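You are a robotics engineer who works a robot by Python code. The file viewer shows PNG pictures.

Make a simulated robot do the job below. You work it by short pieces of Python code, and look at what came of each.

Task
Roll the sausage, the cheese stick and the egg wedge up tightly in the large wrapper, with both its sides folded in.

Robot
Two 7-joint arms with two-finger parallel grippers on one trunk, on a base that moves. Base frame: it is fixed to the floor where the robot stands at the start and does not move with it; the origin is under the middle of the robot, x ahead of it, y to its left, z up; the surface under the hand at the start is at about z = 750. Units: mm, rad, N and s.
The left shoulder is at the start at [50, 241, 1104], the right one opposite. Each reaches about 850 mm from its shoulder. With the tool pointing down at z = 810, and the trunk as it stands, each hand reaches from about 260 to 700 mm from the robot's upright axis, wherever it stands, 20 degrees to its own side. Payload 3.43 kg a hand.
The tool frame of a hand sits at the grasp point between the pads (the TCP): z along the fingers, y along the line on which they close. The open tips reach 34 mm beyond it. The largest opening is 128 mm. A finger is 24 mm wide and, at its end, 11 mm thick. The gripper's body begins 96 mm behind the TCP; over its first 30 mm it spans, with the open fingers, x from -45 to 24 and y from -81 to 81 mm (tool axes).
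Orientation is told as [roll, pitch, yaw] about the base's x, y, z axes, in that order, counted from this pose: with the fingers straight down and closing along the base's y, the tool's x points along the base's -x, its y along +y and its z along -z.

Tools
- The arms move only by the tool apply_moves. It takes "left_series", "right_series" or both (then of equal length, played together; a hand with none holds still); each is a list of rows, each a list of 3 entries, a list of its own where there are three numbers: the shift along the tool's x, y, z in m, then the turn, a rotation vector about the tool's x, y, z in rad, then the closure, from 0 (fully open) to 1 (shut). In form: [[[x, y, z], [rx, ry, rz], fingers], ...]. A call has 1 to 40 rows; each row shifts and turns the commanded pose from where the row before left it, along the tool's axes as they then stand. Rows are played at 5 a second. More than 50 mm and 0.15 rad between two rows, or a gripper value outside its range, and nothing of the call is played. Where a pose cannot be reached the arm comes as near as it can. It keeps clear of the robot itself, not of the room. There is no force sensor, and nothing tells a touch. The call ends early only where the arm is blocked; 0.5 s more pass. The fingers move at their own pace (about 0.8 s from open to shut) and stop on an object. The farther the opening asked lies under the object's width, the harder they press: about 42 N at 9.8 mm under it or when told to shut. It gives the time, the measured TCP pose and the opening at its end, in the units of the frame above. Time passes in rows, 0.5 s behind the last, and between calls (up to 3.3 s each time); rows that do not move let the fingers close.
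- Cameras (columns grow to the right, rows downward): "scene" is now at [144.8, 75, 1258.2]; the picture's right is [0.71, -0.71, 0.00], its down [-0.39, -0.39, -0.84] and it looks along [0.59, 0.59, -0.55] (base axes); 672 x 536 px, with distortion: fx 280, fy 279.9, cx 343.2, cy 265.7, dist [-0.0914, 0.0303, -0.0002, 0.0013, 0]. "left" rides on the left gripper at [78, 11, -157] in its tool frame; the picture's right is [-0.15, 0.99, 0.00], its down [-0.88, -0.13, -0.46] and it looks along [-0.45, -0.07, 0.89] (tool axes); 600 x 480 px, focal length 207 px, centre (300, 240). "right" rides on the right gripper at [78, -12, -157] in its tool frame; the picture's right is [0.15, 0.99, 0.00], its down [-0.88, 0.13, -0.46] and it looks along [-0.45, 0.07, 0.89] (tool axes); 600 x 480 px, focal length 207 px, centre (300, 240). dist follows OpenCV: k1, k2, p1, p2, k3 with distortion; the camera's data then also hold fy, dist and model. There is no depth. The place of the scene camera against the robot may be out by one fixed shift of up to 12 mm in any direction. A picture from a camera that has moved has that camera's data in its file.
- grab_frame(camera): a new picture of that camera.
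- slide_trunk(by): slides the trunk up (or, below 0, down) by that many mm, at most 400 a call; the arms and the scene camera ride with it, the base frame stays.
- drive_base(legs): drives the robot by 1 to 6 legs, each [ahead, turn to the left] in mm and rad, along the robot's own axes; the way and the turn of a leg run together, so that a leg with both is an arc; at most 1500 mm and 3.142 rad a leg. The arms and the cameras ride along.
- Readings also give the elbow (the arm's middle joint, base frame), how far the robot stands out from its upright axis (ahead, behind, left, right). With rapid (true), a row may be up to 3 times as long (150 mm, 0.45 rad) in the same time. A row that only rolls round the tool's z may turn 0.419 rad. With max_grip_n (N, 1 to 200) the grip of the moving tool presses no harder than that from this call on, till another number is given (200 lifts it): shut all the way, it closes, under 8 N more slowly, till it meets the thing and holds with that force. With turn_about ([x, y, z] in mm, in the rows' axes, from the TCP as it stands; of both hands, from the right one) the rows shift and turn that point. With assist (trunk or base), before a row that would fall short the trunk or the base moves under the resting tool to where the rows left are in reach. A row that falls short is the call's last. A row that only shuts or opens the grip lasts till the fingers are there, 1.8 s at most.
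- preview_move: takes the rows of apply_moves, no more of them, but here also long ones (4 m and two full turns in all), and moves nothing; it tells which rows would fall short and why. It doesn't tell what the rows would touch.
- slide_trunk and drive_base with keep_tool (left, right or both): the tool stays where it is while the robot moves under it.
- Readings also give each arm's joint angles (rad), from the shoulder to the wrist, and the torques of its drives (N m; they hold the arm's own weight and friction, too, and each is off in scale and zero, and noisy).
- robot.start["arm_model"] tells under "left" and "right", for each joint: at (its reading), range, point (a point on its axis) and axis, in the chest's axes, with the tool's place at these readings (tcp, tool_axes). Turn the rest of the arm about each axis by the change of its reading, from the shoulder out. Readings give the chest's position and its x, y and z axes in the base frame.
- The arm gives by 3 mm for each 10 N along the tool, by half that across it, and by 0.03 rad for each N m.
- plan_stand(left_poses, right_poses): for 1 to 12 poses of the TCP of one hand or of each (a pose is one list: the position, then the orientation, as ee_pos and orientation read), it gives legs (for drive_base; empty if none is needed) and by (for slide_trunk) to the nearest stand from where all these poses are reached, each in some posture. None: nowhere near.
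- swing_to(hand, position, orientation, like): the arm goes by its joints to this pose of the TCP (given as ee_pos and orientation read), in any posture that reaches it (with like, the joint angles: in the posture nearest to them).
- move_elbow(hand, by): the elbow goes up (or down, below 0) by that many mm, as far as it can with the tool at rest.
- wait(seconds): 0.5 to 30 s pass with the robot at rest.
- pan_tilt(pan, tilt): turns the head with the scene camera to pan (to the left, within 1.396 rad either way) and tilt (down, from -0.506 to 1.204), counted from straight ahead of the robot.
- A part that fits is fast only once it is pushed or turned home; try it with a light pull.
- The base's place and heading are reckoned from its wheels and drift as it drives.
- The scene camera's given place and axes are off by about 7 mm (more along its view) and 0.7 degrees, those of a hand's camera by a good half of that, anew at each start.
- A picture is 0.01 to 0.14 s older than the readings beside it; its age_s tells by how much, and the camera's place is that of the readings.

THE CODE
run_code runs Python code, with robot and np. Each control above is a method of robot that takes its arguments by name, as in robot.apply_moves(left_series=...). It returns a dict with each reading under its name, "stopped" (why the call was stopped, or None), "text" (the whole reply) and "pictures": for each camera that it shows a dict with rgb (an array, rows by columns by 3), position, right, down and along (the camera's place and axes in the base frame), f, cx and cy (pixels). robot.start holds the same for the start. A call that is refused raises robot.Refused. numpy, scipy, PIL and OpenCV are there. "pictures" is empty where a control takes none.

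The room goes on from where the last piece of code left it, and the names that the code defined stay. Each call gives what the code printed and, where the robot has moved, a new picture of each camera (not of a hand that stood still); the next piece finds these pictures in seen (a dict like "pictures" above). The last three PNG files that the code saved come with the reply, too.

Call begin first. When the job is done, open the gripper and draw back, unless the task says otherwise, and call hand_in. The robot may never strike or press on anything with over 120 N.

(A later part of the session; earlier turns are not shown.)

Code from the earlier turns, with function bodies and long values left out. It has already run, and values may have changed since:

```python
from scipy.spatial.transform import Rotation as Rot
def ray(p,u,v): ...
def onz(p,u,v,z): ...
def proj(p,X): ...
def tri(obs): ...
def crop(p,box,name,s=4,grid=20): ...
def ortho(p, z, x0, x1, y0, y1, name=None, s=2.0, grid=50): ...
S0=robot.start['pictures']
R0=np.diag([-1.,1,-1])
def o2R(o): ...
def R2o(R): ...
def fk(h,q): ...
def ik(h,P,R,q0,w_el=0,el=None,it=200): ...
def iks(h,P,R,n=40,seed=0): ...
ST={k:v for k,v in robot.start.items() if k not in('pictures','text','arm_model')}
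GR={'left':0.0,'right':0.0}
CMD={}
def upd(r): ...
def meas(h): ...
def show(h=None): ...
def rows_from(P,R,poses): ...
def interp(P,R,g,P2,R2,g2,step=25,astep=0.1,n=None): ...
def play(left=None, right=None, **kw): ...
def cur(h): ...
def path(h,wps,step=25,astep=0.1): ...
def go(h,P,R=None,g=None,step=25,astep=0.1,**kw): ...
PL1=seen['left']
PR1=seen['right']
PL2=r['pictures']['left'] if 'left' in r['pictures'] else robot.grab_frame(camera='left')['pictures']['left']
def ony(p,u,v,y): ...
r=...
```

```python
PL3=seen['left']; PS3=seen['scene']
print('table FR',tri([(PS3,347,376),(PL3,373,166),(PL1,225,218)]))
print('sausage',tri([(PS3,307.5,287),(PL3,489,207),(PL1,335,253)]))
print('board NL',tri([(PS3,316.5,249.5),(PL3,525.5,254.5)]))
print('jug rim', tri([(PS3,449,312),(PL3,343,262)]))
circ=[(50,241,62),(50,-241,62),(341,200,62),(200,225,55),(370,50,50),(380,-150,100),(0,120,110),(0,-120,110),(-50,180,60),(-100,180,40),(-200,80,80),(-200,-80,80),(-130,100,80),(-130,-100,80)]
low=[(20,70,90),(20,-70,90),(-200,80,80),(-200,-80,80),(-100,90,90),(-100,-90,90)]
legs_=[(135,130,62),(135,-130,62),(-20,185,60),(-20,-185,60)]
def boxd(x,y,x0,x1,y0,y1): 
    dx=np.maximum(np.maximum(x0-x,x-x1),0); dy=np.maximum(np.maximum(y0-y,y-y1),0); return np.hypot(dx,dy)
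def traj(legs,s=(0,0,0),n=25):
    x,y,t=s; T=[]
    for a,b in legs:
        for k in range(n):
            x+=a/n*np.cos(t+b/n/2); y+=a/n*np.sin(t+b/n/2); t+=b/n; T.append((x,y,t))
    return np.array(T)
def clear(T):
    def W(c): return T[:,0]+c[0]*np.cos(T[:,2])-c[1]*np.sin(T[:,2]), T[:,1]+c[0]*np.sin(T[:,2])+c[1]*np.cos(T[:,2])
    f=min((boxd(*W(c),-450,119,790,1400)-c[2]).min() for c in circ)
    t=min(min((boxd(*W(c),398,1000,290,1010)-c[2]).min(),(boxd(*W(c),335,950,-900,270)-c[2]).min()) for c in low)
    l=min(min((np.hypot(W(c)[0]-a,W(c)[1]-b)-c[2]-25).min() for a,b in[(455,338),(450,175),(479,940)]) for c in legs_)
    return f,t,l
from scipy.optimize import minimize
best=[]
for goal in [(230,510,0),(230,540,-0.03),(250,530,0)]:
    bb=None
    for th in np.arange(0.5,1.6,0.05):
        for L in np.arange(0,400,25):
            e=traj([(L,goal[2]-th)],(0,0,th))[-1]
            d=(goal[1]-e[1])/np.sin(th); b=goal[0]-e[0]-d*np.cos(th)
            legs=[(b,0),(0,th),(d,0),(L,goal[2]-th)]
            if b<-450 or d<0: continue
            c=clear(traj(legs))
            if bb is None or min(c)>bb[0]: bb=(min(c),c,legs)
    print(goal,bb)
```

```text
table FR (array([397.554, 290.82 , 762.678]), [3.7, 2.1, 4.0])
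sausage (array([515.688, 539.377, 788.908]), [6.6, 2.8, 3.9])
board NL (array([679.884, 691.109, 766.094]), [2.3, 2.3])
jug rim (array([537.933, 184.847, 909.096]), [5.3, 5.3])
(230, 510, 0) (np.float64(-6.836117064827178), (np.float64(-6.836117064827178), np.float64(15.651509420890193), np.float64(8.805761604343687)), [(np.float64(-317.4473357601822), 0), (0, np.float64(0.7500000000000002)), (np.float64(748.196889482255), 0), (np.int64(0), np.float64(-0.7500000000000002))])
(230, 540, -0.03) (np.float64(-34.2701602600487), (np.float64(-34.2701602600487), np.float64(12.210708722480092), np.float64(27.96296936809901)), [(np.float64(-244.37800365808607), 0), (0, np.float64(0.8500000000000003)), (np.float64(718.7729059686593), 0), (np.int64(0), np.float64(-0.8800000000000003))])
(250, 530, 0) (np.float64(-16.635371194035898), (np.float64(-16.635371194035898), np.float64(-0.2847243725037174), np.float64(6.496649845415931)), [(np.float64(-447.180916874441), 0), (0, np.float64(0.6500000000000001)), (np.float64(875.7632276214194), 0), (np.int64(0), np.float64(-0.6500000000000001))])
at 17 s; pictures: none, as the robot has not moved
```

```python
r=play(left=path('left',[([380,-130,1085],R0)]),right=path('right',[([400,-400,1080],R0)])); show(); print(ST['stands out'])
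r=upd(robot.slide_trunk(by=70)); CMD.clear(); show(); print(ST['stands out'],ST['chest position'])
for goal in [(215,465,0.0),(220,475,0.05)]:
    bb=None
    for th in np.arange(0.5,1.6,0.05):
        for L in np.arange(0,400,25):
            e=traj([(L,goal[2]-th)],(0,0,th))[-1]
            d=(goal[1]-e[1])/np.sin(th); b=goal[0]-e[0]-d*np.cos(th)
            legs=[(b,0),(0,th),(d,0),(L,goal[2]-th)]
            if b<-380 or d<0: continue
            c=clear(traj(legs))
            if bb is None or c[0]+0.3*c[1]>bb[0]: bb=(c[0]+0.3*c[1],np.array(c),np.array(legs))
    print(goal,bb)
```

```text
left [379.5, -128.8, 1083.4] [0.008, -0.003, 0.0] gap 128.0 elb [304.1, 154.7, 1259.3] q [2.117, -0.222, -1.524, 1.093, 2.08, -1.747, 1.37]
right [398.3, -399.6, 1077.8] [0.001, 0.002, 0.0] gap 128.0 elb [160.3, -522.2, 1177.8] q [2.178, 1.194, -1.658, 1.677, -1.278, 2.018, -2.601]
[447.0, 280.0, 302.0, 583.0]
left [379.3, -128.4, 1154.1] [0.006, -0.003, 0.0] gap 128.0 elb [304.5, 156.3, 1330.3] q [2.122, -0.218, -1.532, 1.098, 2.089, -1.74, 1.37]
right [400.0, -400.4, 1147.0] [-0.001, 0.001, 0.0] gap 128.0 elb [158.5, -523.1, 1250.5] q [2.194, 1.194, -1.677, 1.679, -1.276, 2.012, -2.601]
[447.0, 280.0, 301.0, 583.0] [0.3, 0.2, 1173.9]
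(215, 465, 0.0) (np.float64(40.43370562915347), array([30.651, 32.608, -2.886]), array([[-337.067,    0.   ],
       [   0.   ,    0.7  ],
       [ 721.806,    0.   ],
       [   0.   ,   -0.7  ]]))
(220, 475, 0.05) (np.float64(33.60505671661205), array([18.466, 50.464,  2.986]), array([[-356.115,    0.   ],
       [   0.   ,    0.7  ],
       [ 723.363,    0.   ],
       [  25.   ,   -0.65 ]]))
at 22 s; pictures: scene, right, left
```

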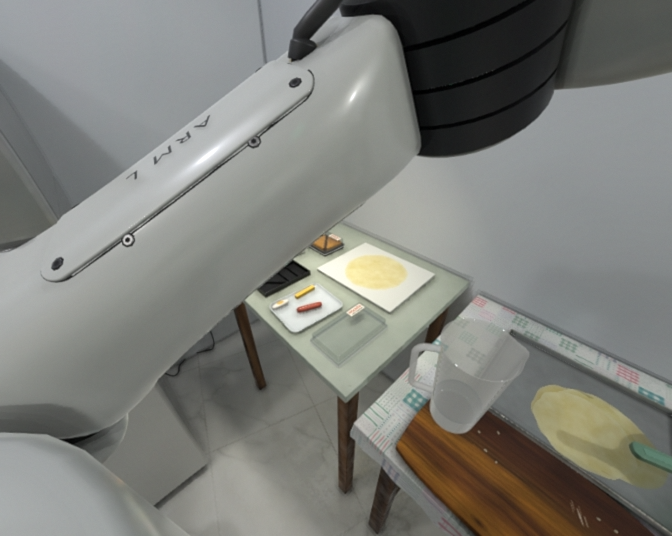

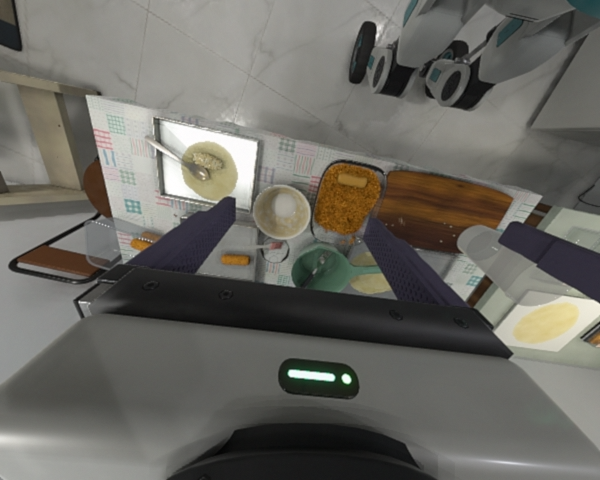

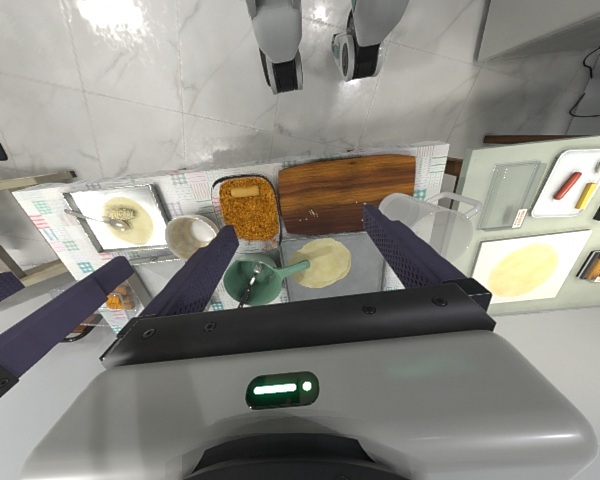

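```python
ortho(seen['left'],775,300,1000,-800,800,'a.png',s=0.9,grid=100)
print([onz(PL2,u,0,0) for u in (150,200,300,400,500)])
circ=[(50,241,62),(50,-241,62),(304,155,64),(180,200,55),(370,10,50),(380,-130,100),(0,120,110),(0,-120,110),(-50,180,60),(-100,180,40),(-200,80,80),(-200,-80,80),(-130,100,80),(-130,-100,80)]
legs_=[(120,130,62),(120,-130,62),(-20,185,60),(-20,-185,60)]
for goal in [(215,480,0.0),(220,490,0.05),(220,510,0.05)]:
    bb=None
    for th in np.arange(0.5,1.6,0.05):
        for L in np.arange(0,400,25):
            e=traj([(L,goal[2]-th)],(0,0,th))[-1]
            d=(goal[1]-e[1])/np.sin(th); b=goal[0]-e[0]-d*np.cos(th)
            legs=[(b,0),(0,th),(d,0),(L,goal[2]-th)]
            if b<-380 or d<0: continue
            c=clear(traj(legs))
            if bb is None or c[0]+0.3*c[1]>bb[0]: bb=(c[0]+0.3*c[1],np.array(c),np.array(legs))
    print(goal,bb)
```

```text
[array([-1925.379, -2080.107,     0.   ]), array([-1577.902, -1246.086,     0.   ]), array([-1154.409,  -229.612,     0.   ]), array([-905.911,  366.837,    0.   ]), array([-742.514,  759.025,    0.   ])]
(215, 480, 0.0) (np.float64(36.89145001064382), array([15.073, 72.727, 28.859]), array([[-326.487,    0.   ],
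       [   0.   ,    0.75 ],
       [ 677.943,    0.   ],
       [  50.   ,   -0.75 ]]))
(220, 490, 0.05) (np.float64(26.80408236673229), array([ 7.446, 64.526, 24.576]), array([[-330.622,    0.   ],
       [   0.   ,    0.75 ],
       [ 690.87 ,    0.   ],
       [  50.   ,   -0.7  ]]))
(220, 510, 0.05) (np.float64(7.76542436832467), array([-11.552,  64.393,  31.848]), array([[-300.256,    0.   ],
       [   0.   ,    0.8  ],
       [ 682.873,    0.   ],
       [  50.   ,   -0.75 ]]))
at 22 s; pictures: a.png
```

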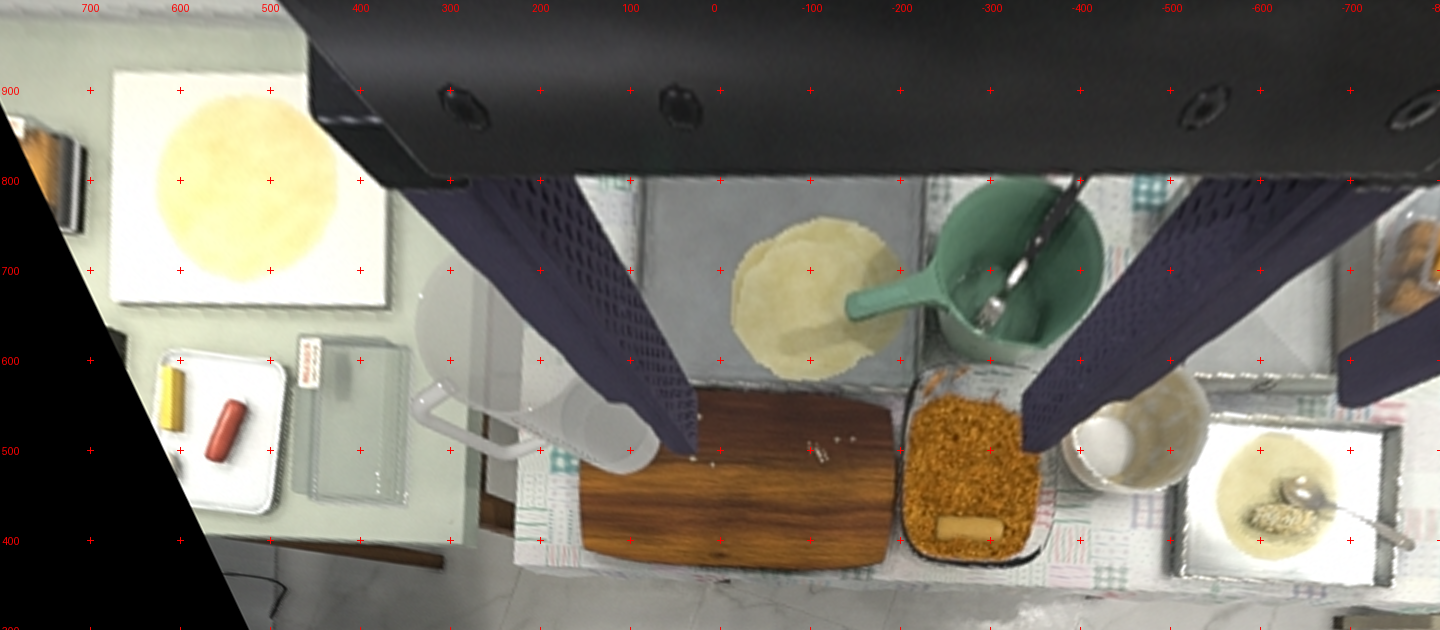

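```python
r=upd(robot.drive_base(legs=[[-310,0],[0,0.75],[400,0]])); CMD.clear(); print(r['text'])
r=upd(robot.pan_tilt(pan=0.0,tilt=0.9))
```

```text
t: 27.9
left_ee_pos: [353.4, 427.5, 1153.9]
left_orientation: [0.006, -0.001, 0.734]
left_finger_gap: 128.0
left_joint angles: [2.121, -0.218, -1.529, 1.098, 2.087, -1.74, 1.37]
left_joint torques: [10.27, 3.48, 3.62, -3.38, 0.09, -0.07, -0.05]
left_elbow: [105.6, 585.0, 1329.0]
right_ee_pos: [549.9, 241.3, 1148.0]
right_orientation: [0.002, 0.0, 0.735]
right_finger_gap: 128.0
right_joint angles: [2.192, 1.192, -1.676, 1.679, -1.276, 2.012, -2.601]
right_joint torques: [9.91, -6.09, 6.07, -0.97, -0.38, 0.01, 0.24]
right_elbow: [454.8, -9.3, 1249.0]
trunk travel left (down, up): [-346.0, 55.0]
robot x, y, heading: [-15.4, 269.8, 0.737]
stands out: [447.0, 280.0, 301.0, 583.0]
chest position: [-13.4, 270.4, 1173.5]
chest axes: [[0.7422, 0.6701, -0.0005], [-0.6701, 0.7422, 0.0], [0.0004, 0.0003, 1.0]]
head pan, tilt: [0.75, 0.599]
at 29 s; pictures: scene, right, left
```

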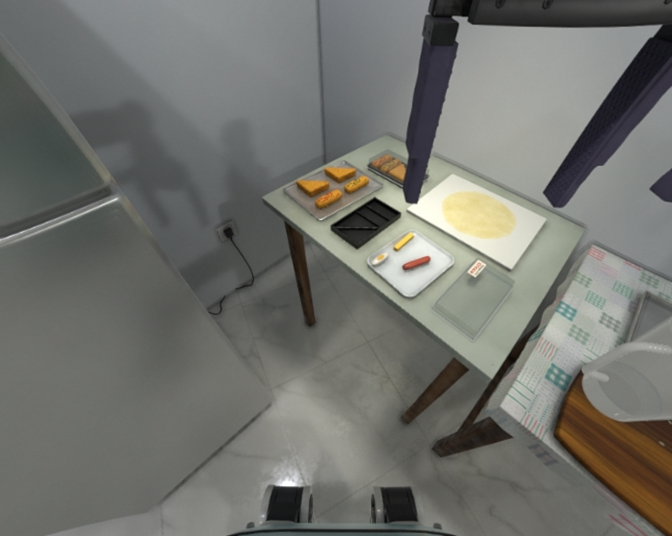

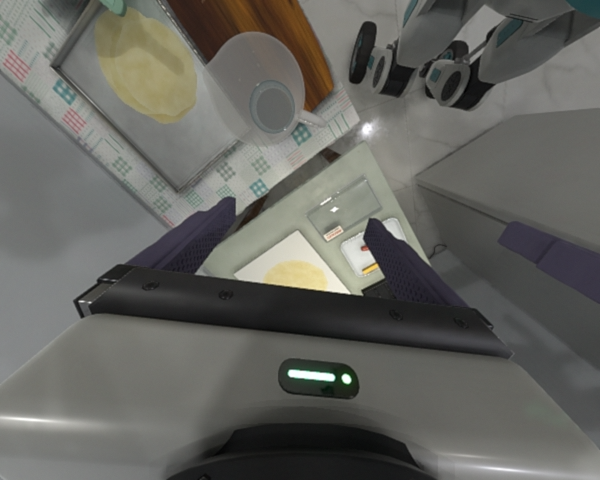

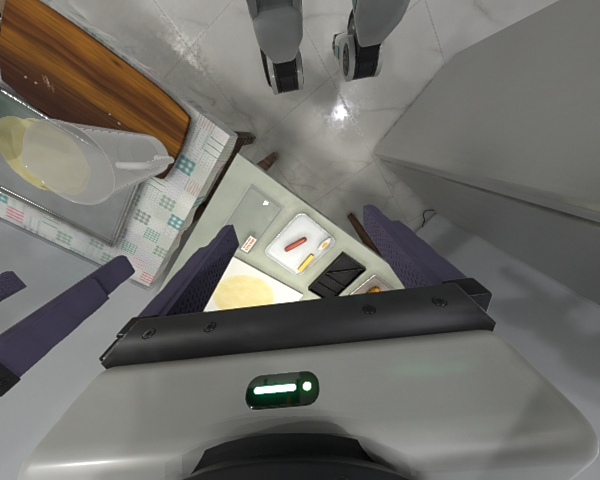

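```python
PS4=seen['scene']; PL4=seen['left']; PR4=seen['right']
print('fridge floor corner',onz(PS4,272,402,0),onz(PL4,375,153,0),onz(PR4,415,183,0))
print('fridge edge',tri([(PS4,118,196),(PL4,599,223)]))
print('table FR',tri([(PS4,491,379),(PL4,237,153),(PR4,365,142)]))
print('table FL',onz(PS4,262.5,198,770))
print('leg',onz(PS4,405,421,0),onz(PS4,311,325,0))
for u,v in [(118,196),(100,150),(60,95),(20,35),(200,310)]:
    o,d=ray(PS4,u,v); print(o[:2],d[:2]/np.linalg.norm(d[:2]), o+d*(790-o[1])/d[1])
s=tuple(ST['robot x, y, heading'])
for legs in ([(255,0),(50,-0.737)],[(270,0),(30,-0.737)],[(240,0),(70,-0.737)]):
    T=traj(legs,s); print(legs,T[-1],np.array(clear(T)))
```

```text
fridge floor corner [ 95.634 787.892   0.   ] [127.071 812.42    0.   ] [122.893 842.749   0.   ]
fridge edge (array([ 125.454,  862.033, 1023.643]), [18.6, 18.6])
table FR (array([397.161, 282.055, 783.882]), [11.4, 8.2, 4.9])
table FL [ 442.5   1012.671  770.   ]
leg [422.221 316.268   0.   ] [469.525 928.962   0.   ]
[103.  376.1] [0.035 0.999] [ 117.329  790.    1081.315]
[103.  376.1] [0.069 0.998] [ 131.628  790.    1140.006]
[103.  376.1] [0.069 0.998] [ 131.816  790.    1198.302]
[103.  376.1] [0.081 0.997] [ 136.697  790.    1241.125]
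[103.  376.1] [0.018 1.   ] [110.485 790.    789.405]
[(255, 0), (50, -0.737)] [219.421 459.184   0.   ] [36.267 62.775 19.416]
[(270, 0), (30, -0.737)] [212.29  462.223   0.   ] [32.069 61.214 20.133]
[(240, 0), (70, -0.737)] [226.552 456.146   0.   ] [40.512 55.989 17.619]
at 29 s; pictures: none, as the robot has not moved
```

```python
r=upd(robot.drive_base(legs=[[262,0],[45,-0.70]])); CMD.clear(); print(r['text'])
r=upd(robot.pan_tilt(pan=0.0,tilt=1.1))
```

```text
t: 35.8
left_ee_pos: [539.6, 599.4, 1155.9]
left_orientation: [0.005, -0.001, 0.739]
left_finger_gap: 128.0
left_joint angles: [2.122, -0.218, -1.529, 1.096, 2.087, -1.74, 1.37]
left_joint torques: [10.2, 3.19, 3.62, -3.24, 0.07, -0.05, -0.02]
left_elbow: [292.1, 756.7, 1328.5]
right_ee_pos: [737.3, 412.0, 1148.1]
right_orientation: [0.001, -0.002, 0.738]
right_finger_gap: 128.0
right_joint angles: [2.192, 1.192, -1.676, 1.679, -1.276, 2.014, -2.601]
right_joint torques: [10.13, -6.24, 6.75, -0.75, -0.35, -0.01, 0.18]
right_elbow: [642.4, 161.0, 1250.9]
trunk travel left (down, up): [-346.0, 55.0]
robot x, y, heading: [175.9, 438.5, 0.736]
stands out: [447.0, 280.0, 301.0, 583.0]
chest position: [172.1, 439.0, 1174.6]
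chest axes: [[0.7392, 0.6735, 0.0], [-0.6735, 0.7392, 0.0], [0.0, 0.0, 1.0]]
head pan, tilt: [0.002, 0.901]
stopped in leg 1: the robot was blocked (the scanner: something stands in the base's way); the commanded pose is now the measured one
at 37 s; pictures: scene, right, left
```

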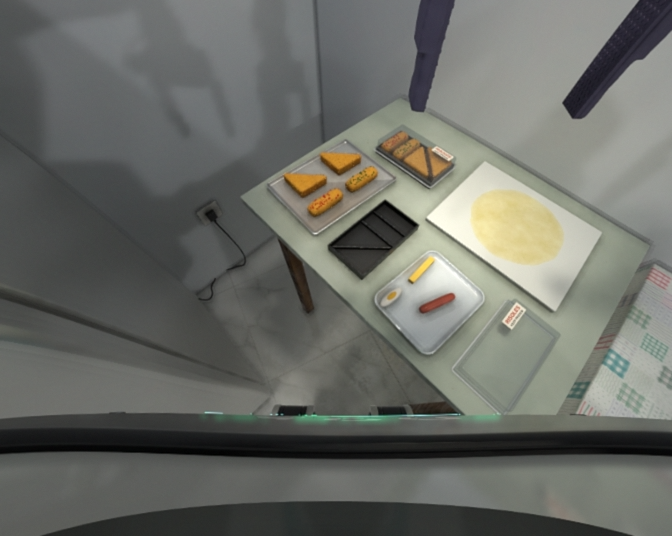

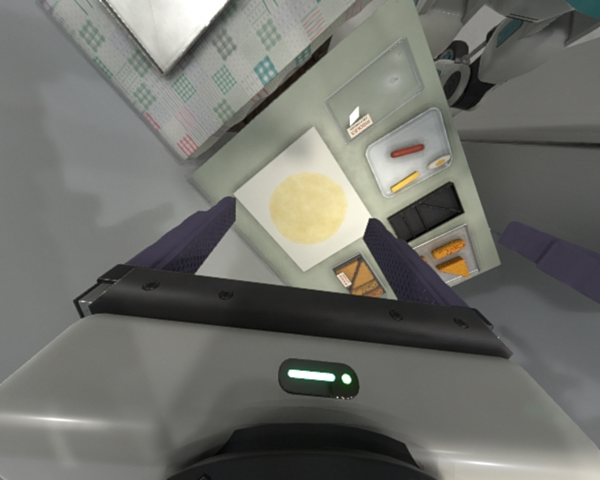

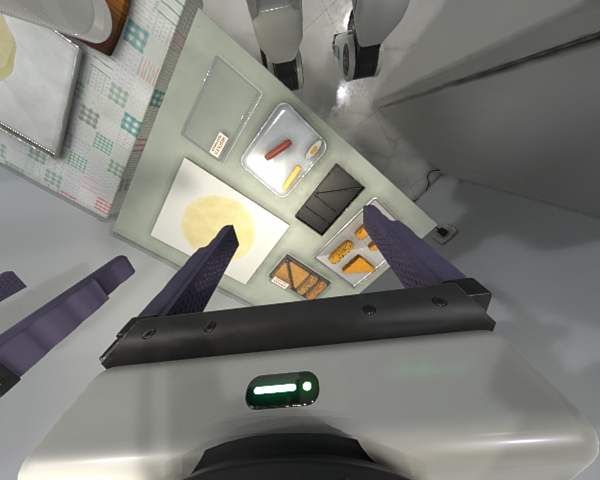

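```python
PS5=seen['scene']; PL5=seen['left']; PR5=seen['right']
def tobase(X,s):
    c,n=np.cos(s[2]),np.sin(s[2]); d=np.array(X)-[s[0],s[1],0]; return np.array([c*d[0]+n*d[1],-n*d[0]+c*d[1],d[2]])
s4=(-15.4,269.8,0.737)
for ob in ([(PS4,394,489),(PL4,288,90),(PR4,399,96)],[(PS4,289,488),(PL4,367,76),(PR4,472,105)]):
    X,e=tri(ob); print(tobase(X,s4),e)
    z=X[2]
print(tobase(onz(PS4,416,495,z),s4),tobase(onz(PS4,372,495,z),s4),tobase(onz(PS4,267,495,z),s4),tobase(onz(PS4,312,495,z),s4))
crop(PS4,(240,330,540,536),'a.png',s=4)
crop(PL4,(220,0,420,200),'b.png',s=5)
ortho(PS5,770,300,1050,150,1100,'c.png',s=1.2,grid=50)
```

```text
[ 159.093 -121.593  495.264] [23.9, 20.4, 13.2]
[156.776 125.111 496.569] [19.6, 20.3, 8.0]
[ 123.53  -166.732  496.569] [124.709 -66.002 496.569] [123.137 174.453 496.569] [124.565  71.121 496.569]
at 37 s; pictures: a.png, b.png, c.png
```

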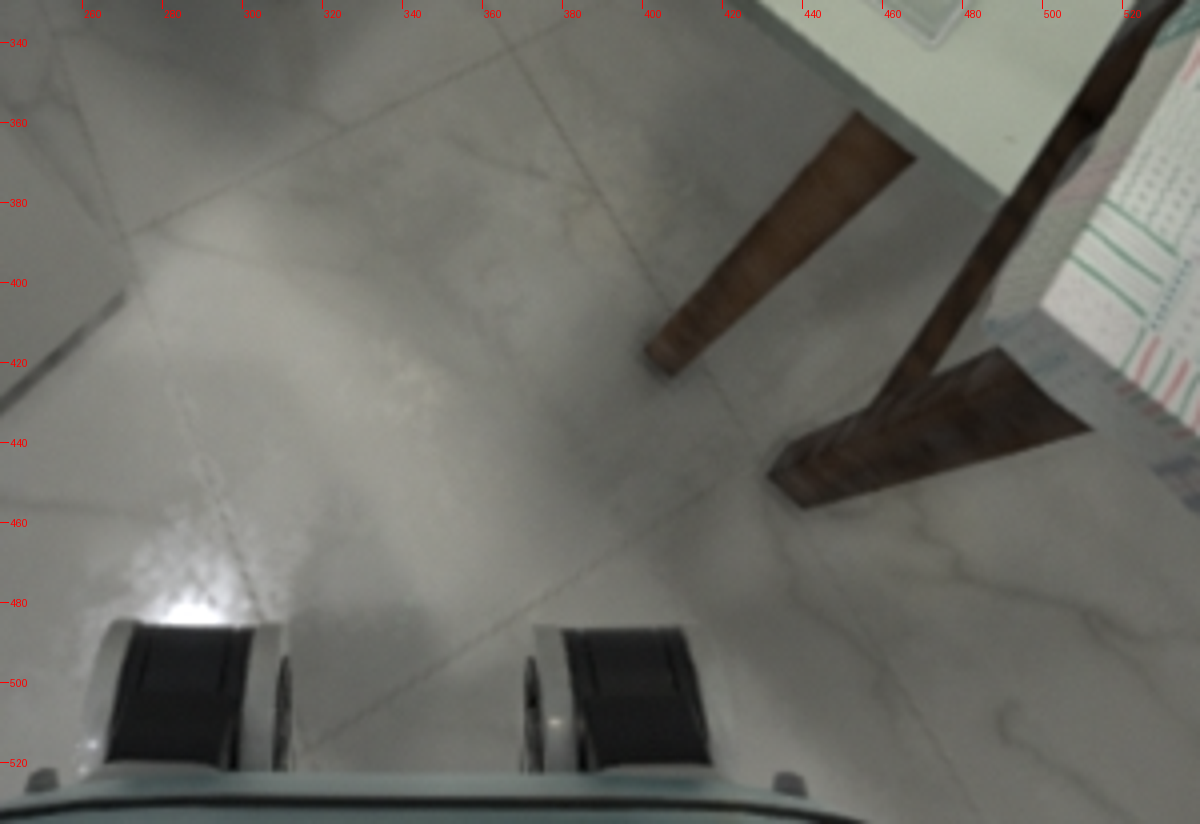

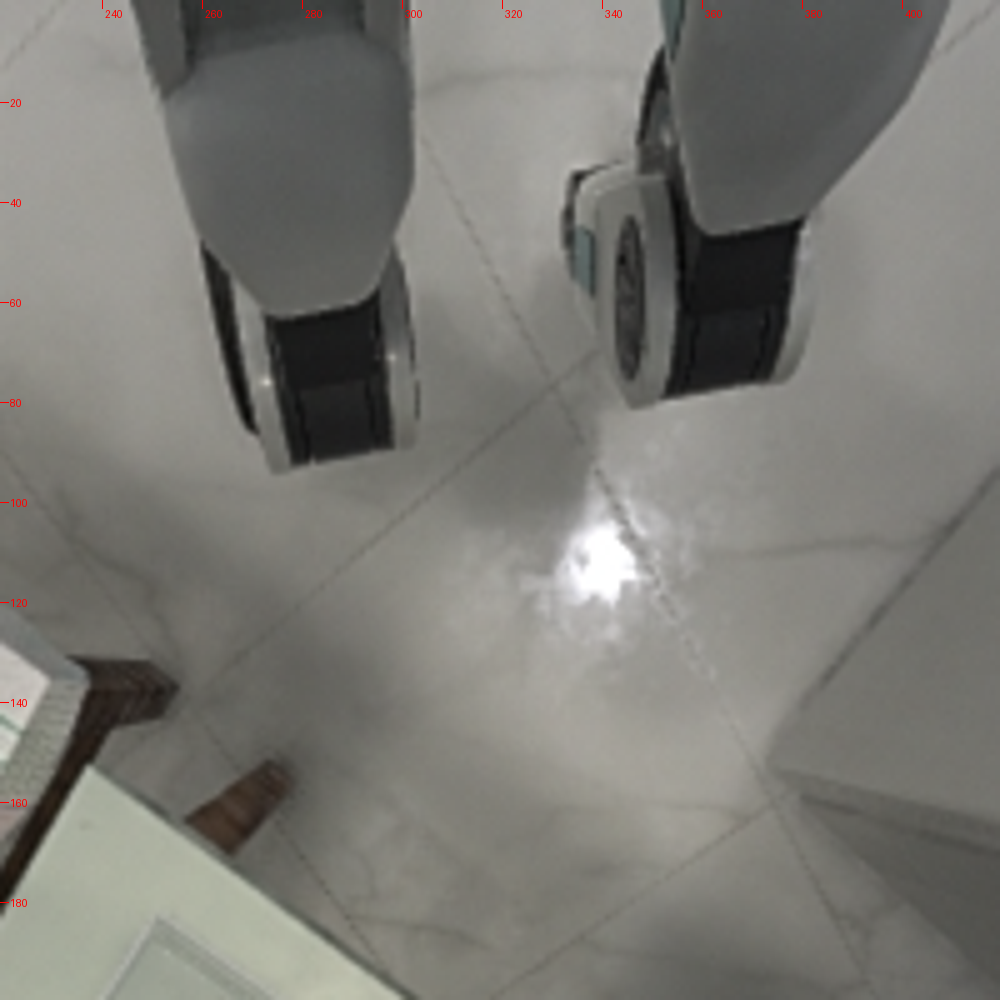

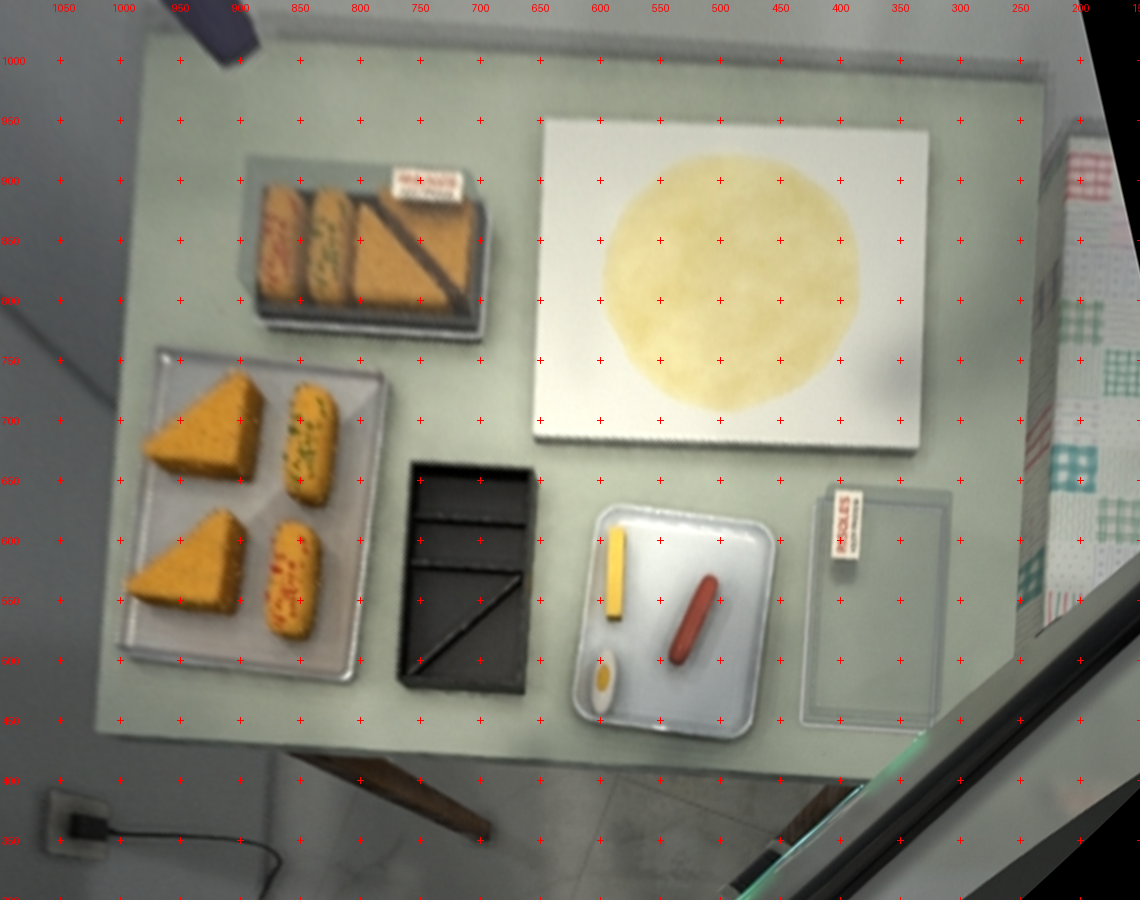

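```python
r=upd(robot.drive_base(legs=[[0,-0.66]])); CMD.clear(); print(r['text'])
r=upd(robot.pan_tilt(pan=0.0,tilt=0.95))
```

```text
t: 39.4
left_ee_pos: [561.6, 349.0, 1154.6]
left_orientation: [0.006, -0.002, 0.102]
left_finger_gap: 128.0
left_joint angles: [2.121, -0.218, -1.527, 1.096, 2.087, -1.74, 1.37]
left_joint torques: [10.29, 2.97, 3.58, -3.57, 0.08, -0.08, -0.01]
left_elbow: [457.5, 624.6, 1331.1]
right_ee_pos: [610.1, 82.4, 1147.9]
right_orientation: [0.0, 0.0, 0.102]
right_finger_gap: 128.0
right_joint angles: [2.192, 1.192, -1.674, 1.679, -1.276, 2.014, -2.601]
right_joint torques: [9.04, -6.69, 6.15, -0.92, -0.34, 0.08, 0.16]
right_elbow: [384.7, -65.9, 1251.2]
trunk travel left (down, up): [-346.0, 55.0]
robot x, y, heading: [171.8, 439.1, 0.096]
stands out: [446.0, 280.0, 301.0, 583.0]
chest position: [172.0, 438.7, 1174.6]
chest axes: [[0.9947, 0.1033, 0.0001], [-0.1033, 0.9947, 0.0003], [-0.0001, -0.0003, 1.0]]
head pan, tilt: [0.002, 1.1]
at 40 s; pictures: scene, right, left
```

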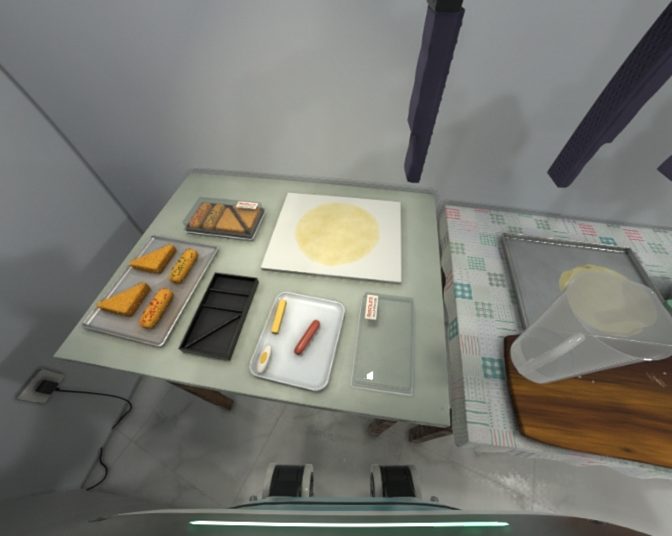

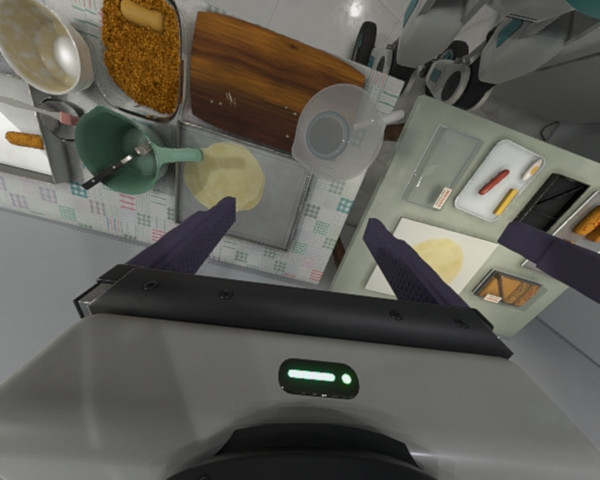

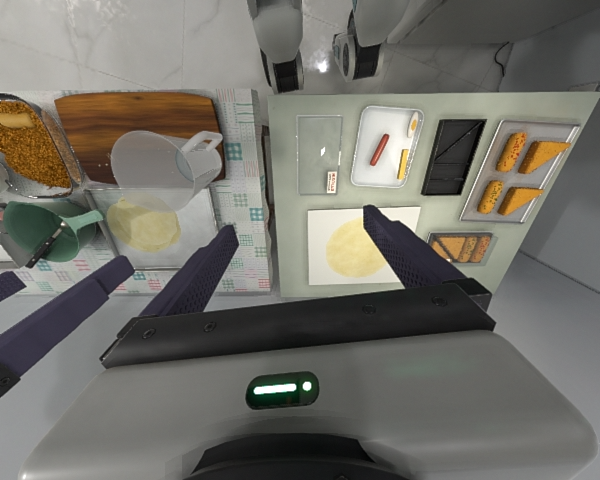

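```python
PS6=seen['scene']; PL6=seen['left']; PR6=seen['right']
print('leg foot',onz(PS6,368,432,0),onz(PS6,376,437,0), 'leg2',onz(PS6,229,408,0))
print('table FR',tri([(PS6,450,429),(PL6,274,96),(PR6,421,95)]))
print('board NR',tri([(PS6,401.5,281.5),(PL6,307.5,209.5),(PR6,401,217)]))
print('board NL',tri([(PS6,261.5,267),(PL6,420,207)]))
print('sausage',tri([(PS6,307,337.5),(PL6,379.5,150),(PR6,493,182)]))
crop(PL6,(300,0,600,150),'a.png',s=4)
crop(PS6,(200,380,500,536),'b.png',s=4)
```

```text
leg foot [426.773 364.447   0.   ] [411.688 331.179   0.   ] leg2 [448.747 959.831   0.   ]
table FR (array([396.936, 291.674, 766.255]), [17.2, 13.7, 3.7])
board NR (array([658.43 , 365.275, 790.952]), [3.7, 3.3, 1.5])
board NL (array([683.634, 685.686, 751.782]), [3.3, 3.3])
sausage (array([520.239, 542.991, 783.062]), [6.4, 7.6, 4.6])
at 40 s; pictures: a.png, b.png
```

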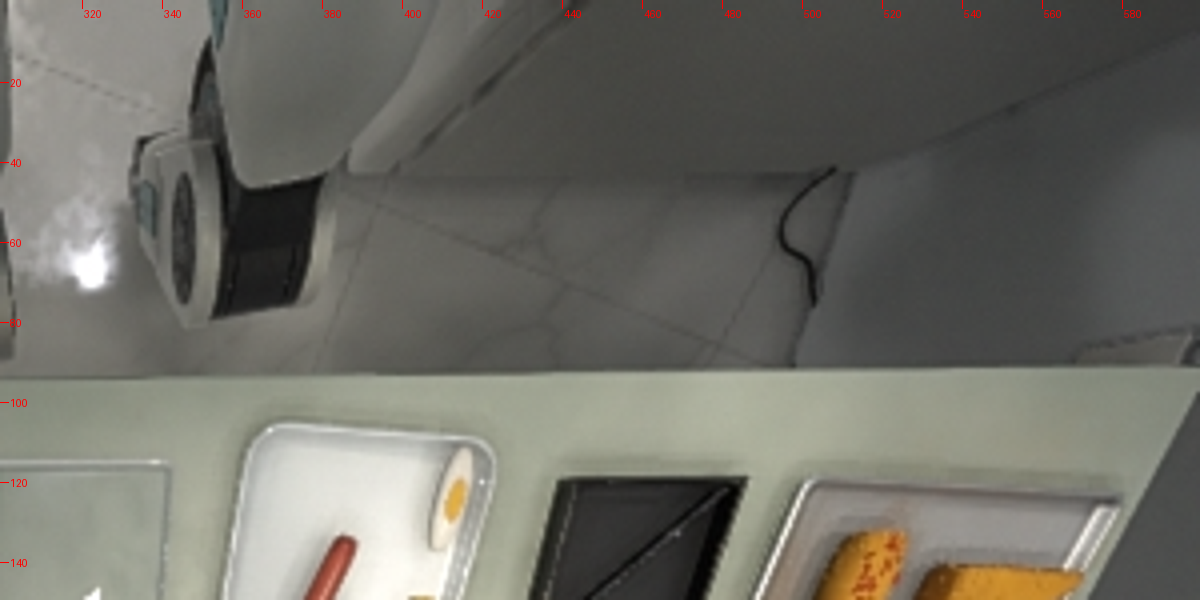

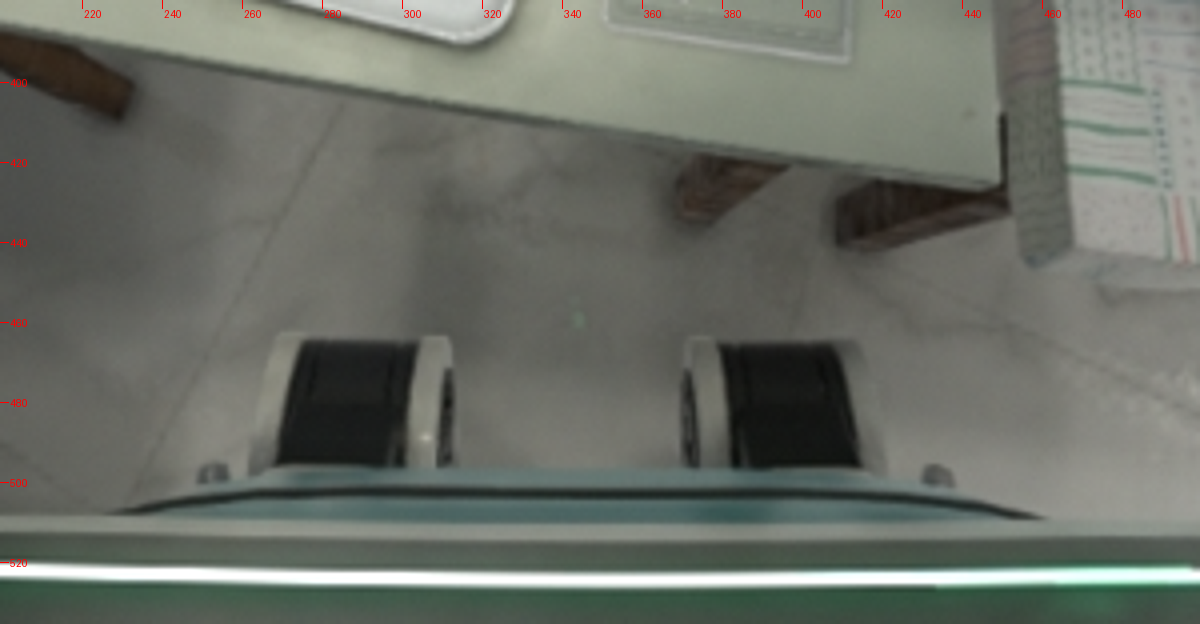

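```python
r=upd(robot.drive_base(legs=[[0,0.22],[55,0],[0,-0.23]])); CMD.clear(); print(r['text'])
```

```text
t: 43.3
left_ee_pos: [573.2, 434.1, 1154.1]
left_orientation: [0.006, -0.001, 0.317]
left_finger_gap: 128.0
left_joint angles: [2.121, -0.22, -1.527, 1.096, 2.086, -1.742, 1.37]
left_joint torques: [10.12, 3.23, 3.7, -3.31, 0.09, -0.03, -0.03]
left_elbow: [413.3, 677.9, 1330.1]
right_ee_pos: [676.4, 183.3, 1148.5]
right_orientation: [0.001, 0.0, 0.318]
right_finger_gap: 128.0
right_joint angles: [2.19, 1.192, -1.672, 1.677, -1.276, 2.014, -2.601]
right_joint torques: [9.82, -6.2, 6.17, -0.94, -0.33, -0.04, 0.24]
right_elbow: [486.4, -6.1, 1251.3]
trunk travel left (down, up): [-346.0, 55.0]
robot x, y, heading: [175.2, 436.4, 0.317]
stands out: [447.0, 280.0, 302.0, 583.0]
chest position: [172.2, 439.0, 1174.6]
chest axes: [[0.9502, 0.3117, 0.0], [-0.3117, 0.9502, 0.0], [0.0, 0.0, 1.0]]
head pan, tilt: [0.002, 0.951]
stopped in leg 2: the robot was blocked (the scanner: something stands in the base's way); the commanded pose is now the measured one
at 43 s; pictures: scene, right, left
```

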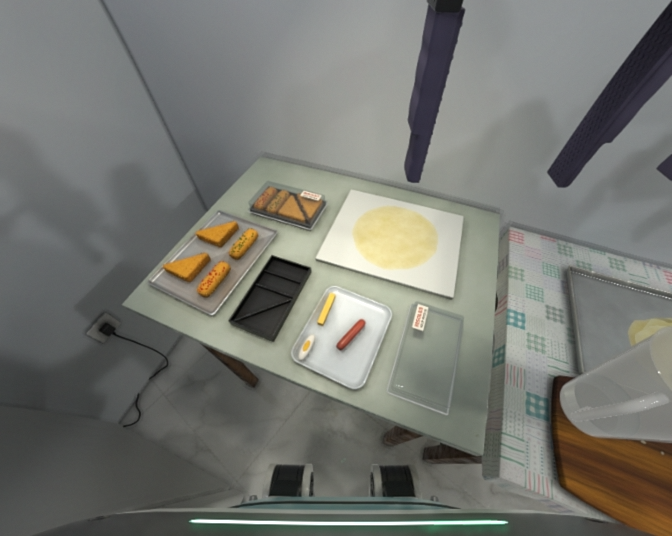

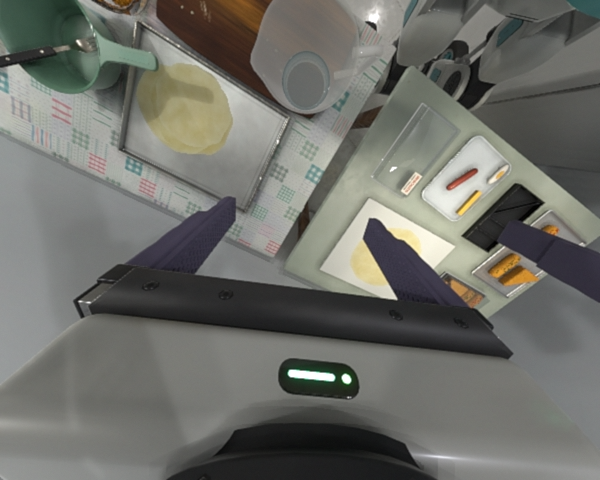

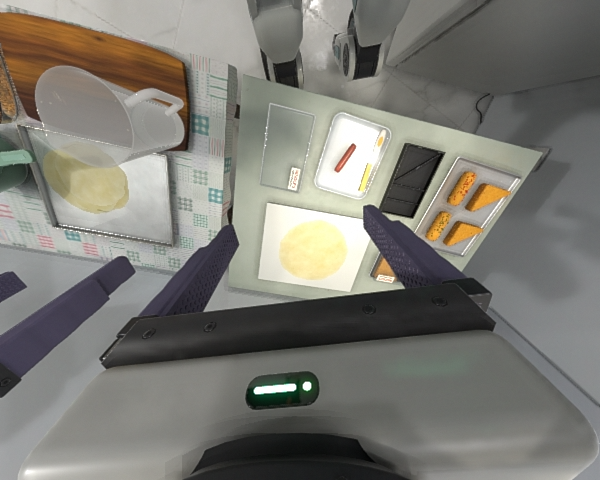

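```python
def pose(): return np.array(ST['robot x, y, heading'])
def drive(legs):
    r=upd(robot.drive_base(legs=[[float(a),float(b)] for a,b in legs])); CMD.clear()
    print(pose(),ST['chest position'],r['stopped']); return r
circ=[(50,241,62),(50,-241,62),(304,155,64),(180,200,55),(0,120,110),(-50,180,60),(-100,180,40),(-200,80,80),(-130,100,80)]
s=pose(); legs=[(0,-0.4-s[2]),(-50,0),(0,0.45),(45,0),(0,-0.45),(-50,0),(0,0.45),(50,0)]
T=traj(legs,tuple(s)); print(T[-1],np.array(clear(T)))
drive(legs[:4])
drive([(0,-0.4-pose()[2])]+legs[5:])
```

```text
[177.975 480.09    0.05 ] [21.622 69.98  41.032]
[168.8   457.7     0.057] [170.7, 460.9, 1174.6] None
[173.2  481.4    0.05] [175.2, 482.6, 1173.9] None
at 53 s; pictures: scene, right, left
```

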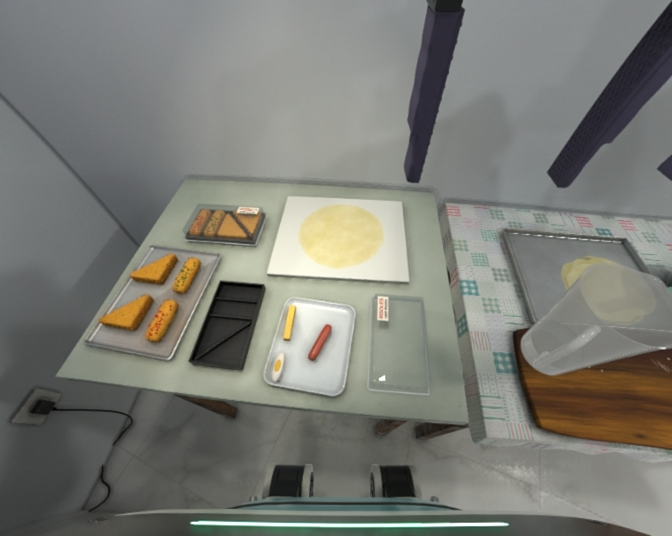

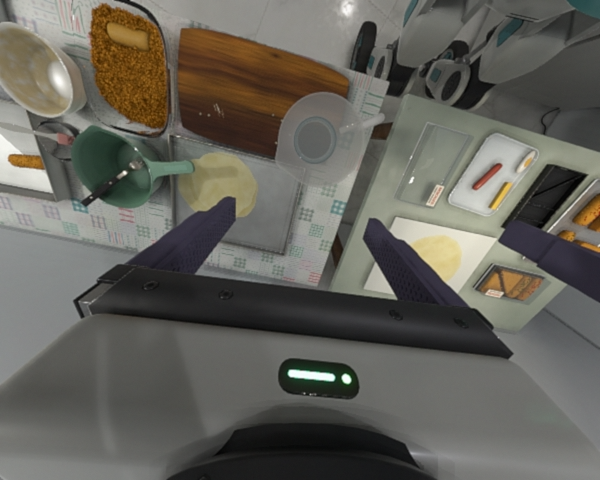

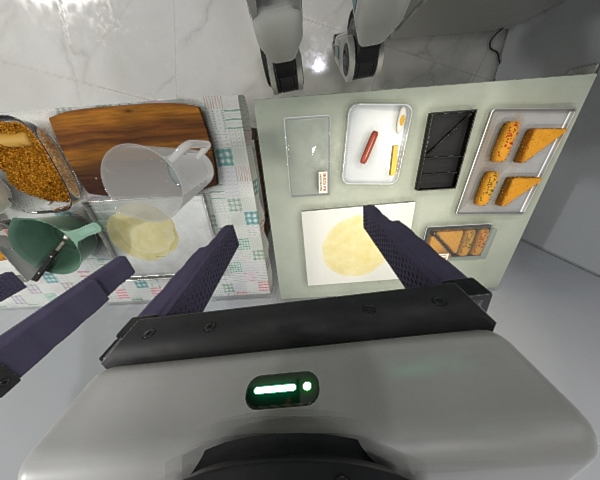

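```python
drive([(18,0)])
```

```text
[175.7   483.2     0.055] [176.9, 481.0, 1172.8] stopped in leg 1: the robot was blocked; the commanded pose is now the measured one
at 55 s; pictures: scene
```

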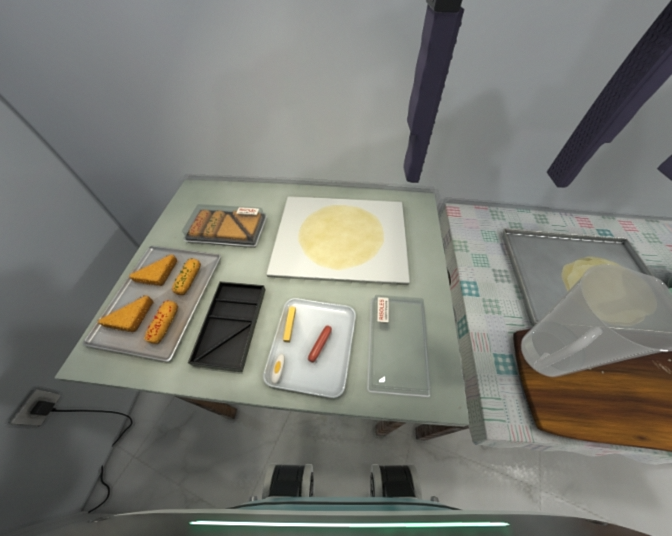

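```python
def snap(c): return robot.grab_frame(camera=c)['pictures'][c]
VIEWS=[]
def view(h):
    p=snap(h); P,R=meas(h); VIEWS.append((h,p,P,R)); return p
def Rp(pitch=0,yaw=0,roll=0): return o2R([roll,pitch,yaw])
r=play(left=path('left',[([600,600,1100],Rp(-0.1))]),right=path('right',[([600,200,1100],Rp(-0.1))])); show()
r=play(left=path('left',[([780,560,960],Rp(-0.25))]),right=path('right',[([600,300,1020],Rp(-0.1))])); show()
print(ST['chest position'])
p=view('left'); crop(p,(100,40,500,320),'a.png',s=3)
```

```text
left [599.8, 598.4, 1100.1] [-0.001, -0.098, 0.001] gap 128.0 elb [457.3, 873.7, 1295.6] q [2.019, 0.518, -1.6, 1.773, 1.901, -1.644, 1.216]
right [598.1, 199.7, 1099.1] [-0.002, -0.099, 0.003] gap 128.0 elb [387.1, -20.6, 1250.8] q [2.105, 1.11, -1.676, 1.948, -1.29, 1.768, -2.241]
left [779.7, 559.9, 960.6] [0.005, -0.252, 0.003] gap 128.0 elb [517.0, 775.6, 1211.4] q [1.707, 0.188, -1.756, 1.147, 1.557, -1.328, 0.923]
right [598.0, 300.9, 1019.1] [-0.002, -0.099, 0.003] gap 128.0 elb [448.4, 26.8, 1250.6] q [1.96, 0.871, -1.758, 2.047, -1.391, 1.525, -1.943]
[176.2, 481.5, 1174.4]
at 61 s; pictures: scene, right, left, a.png
```

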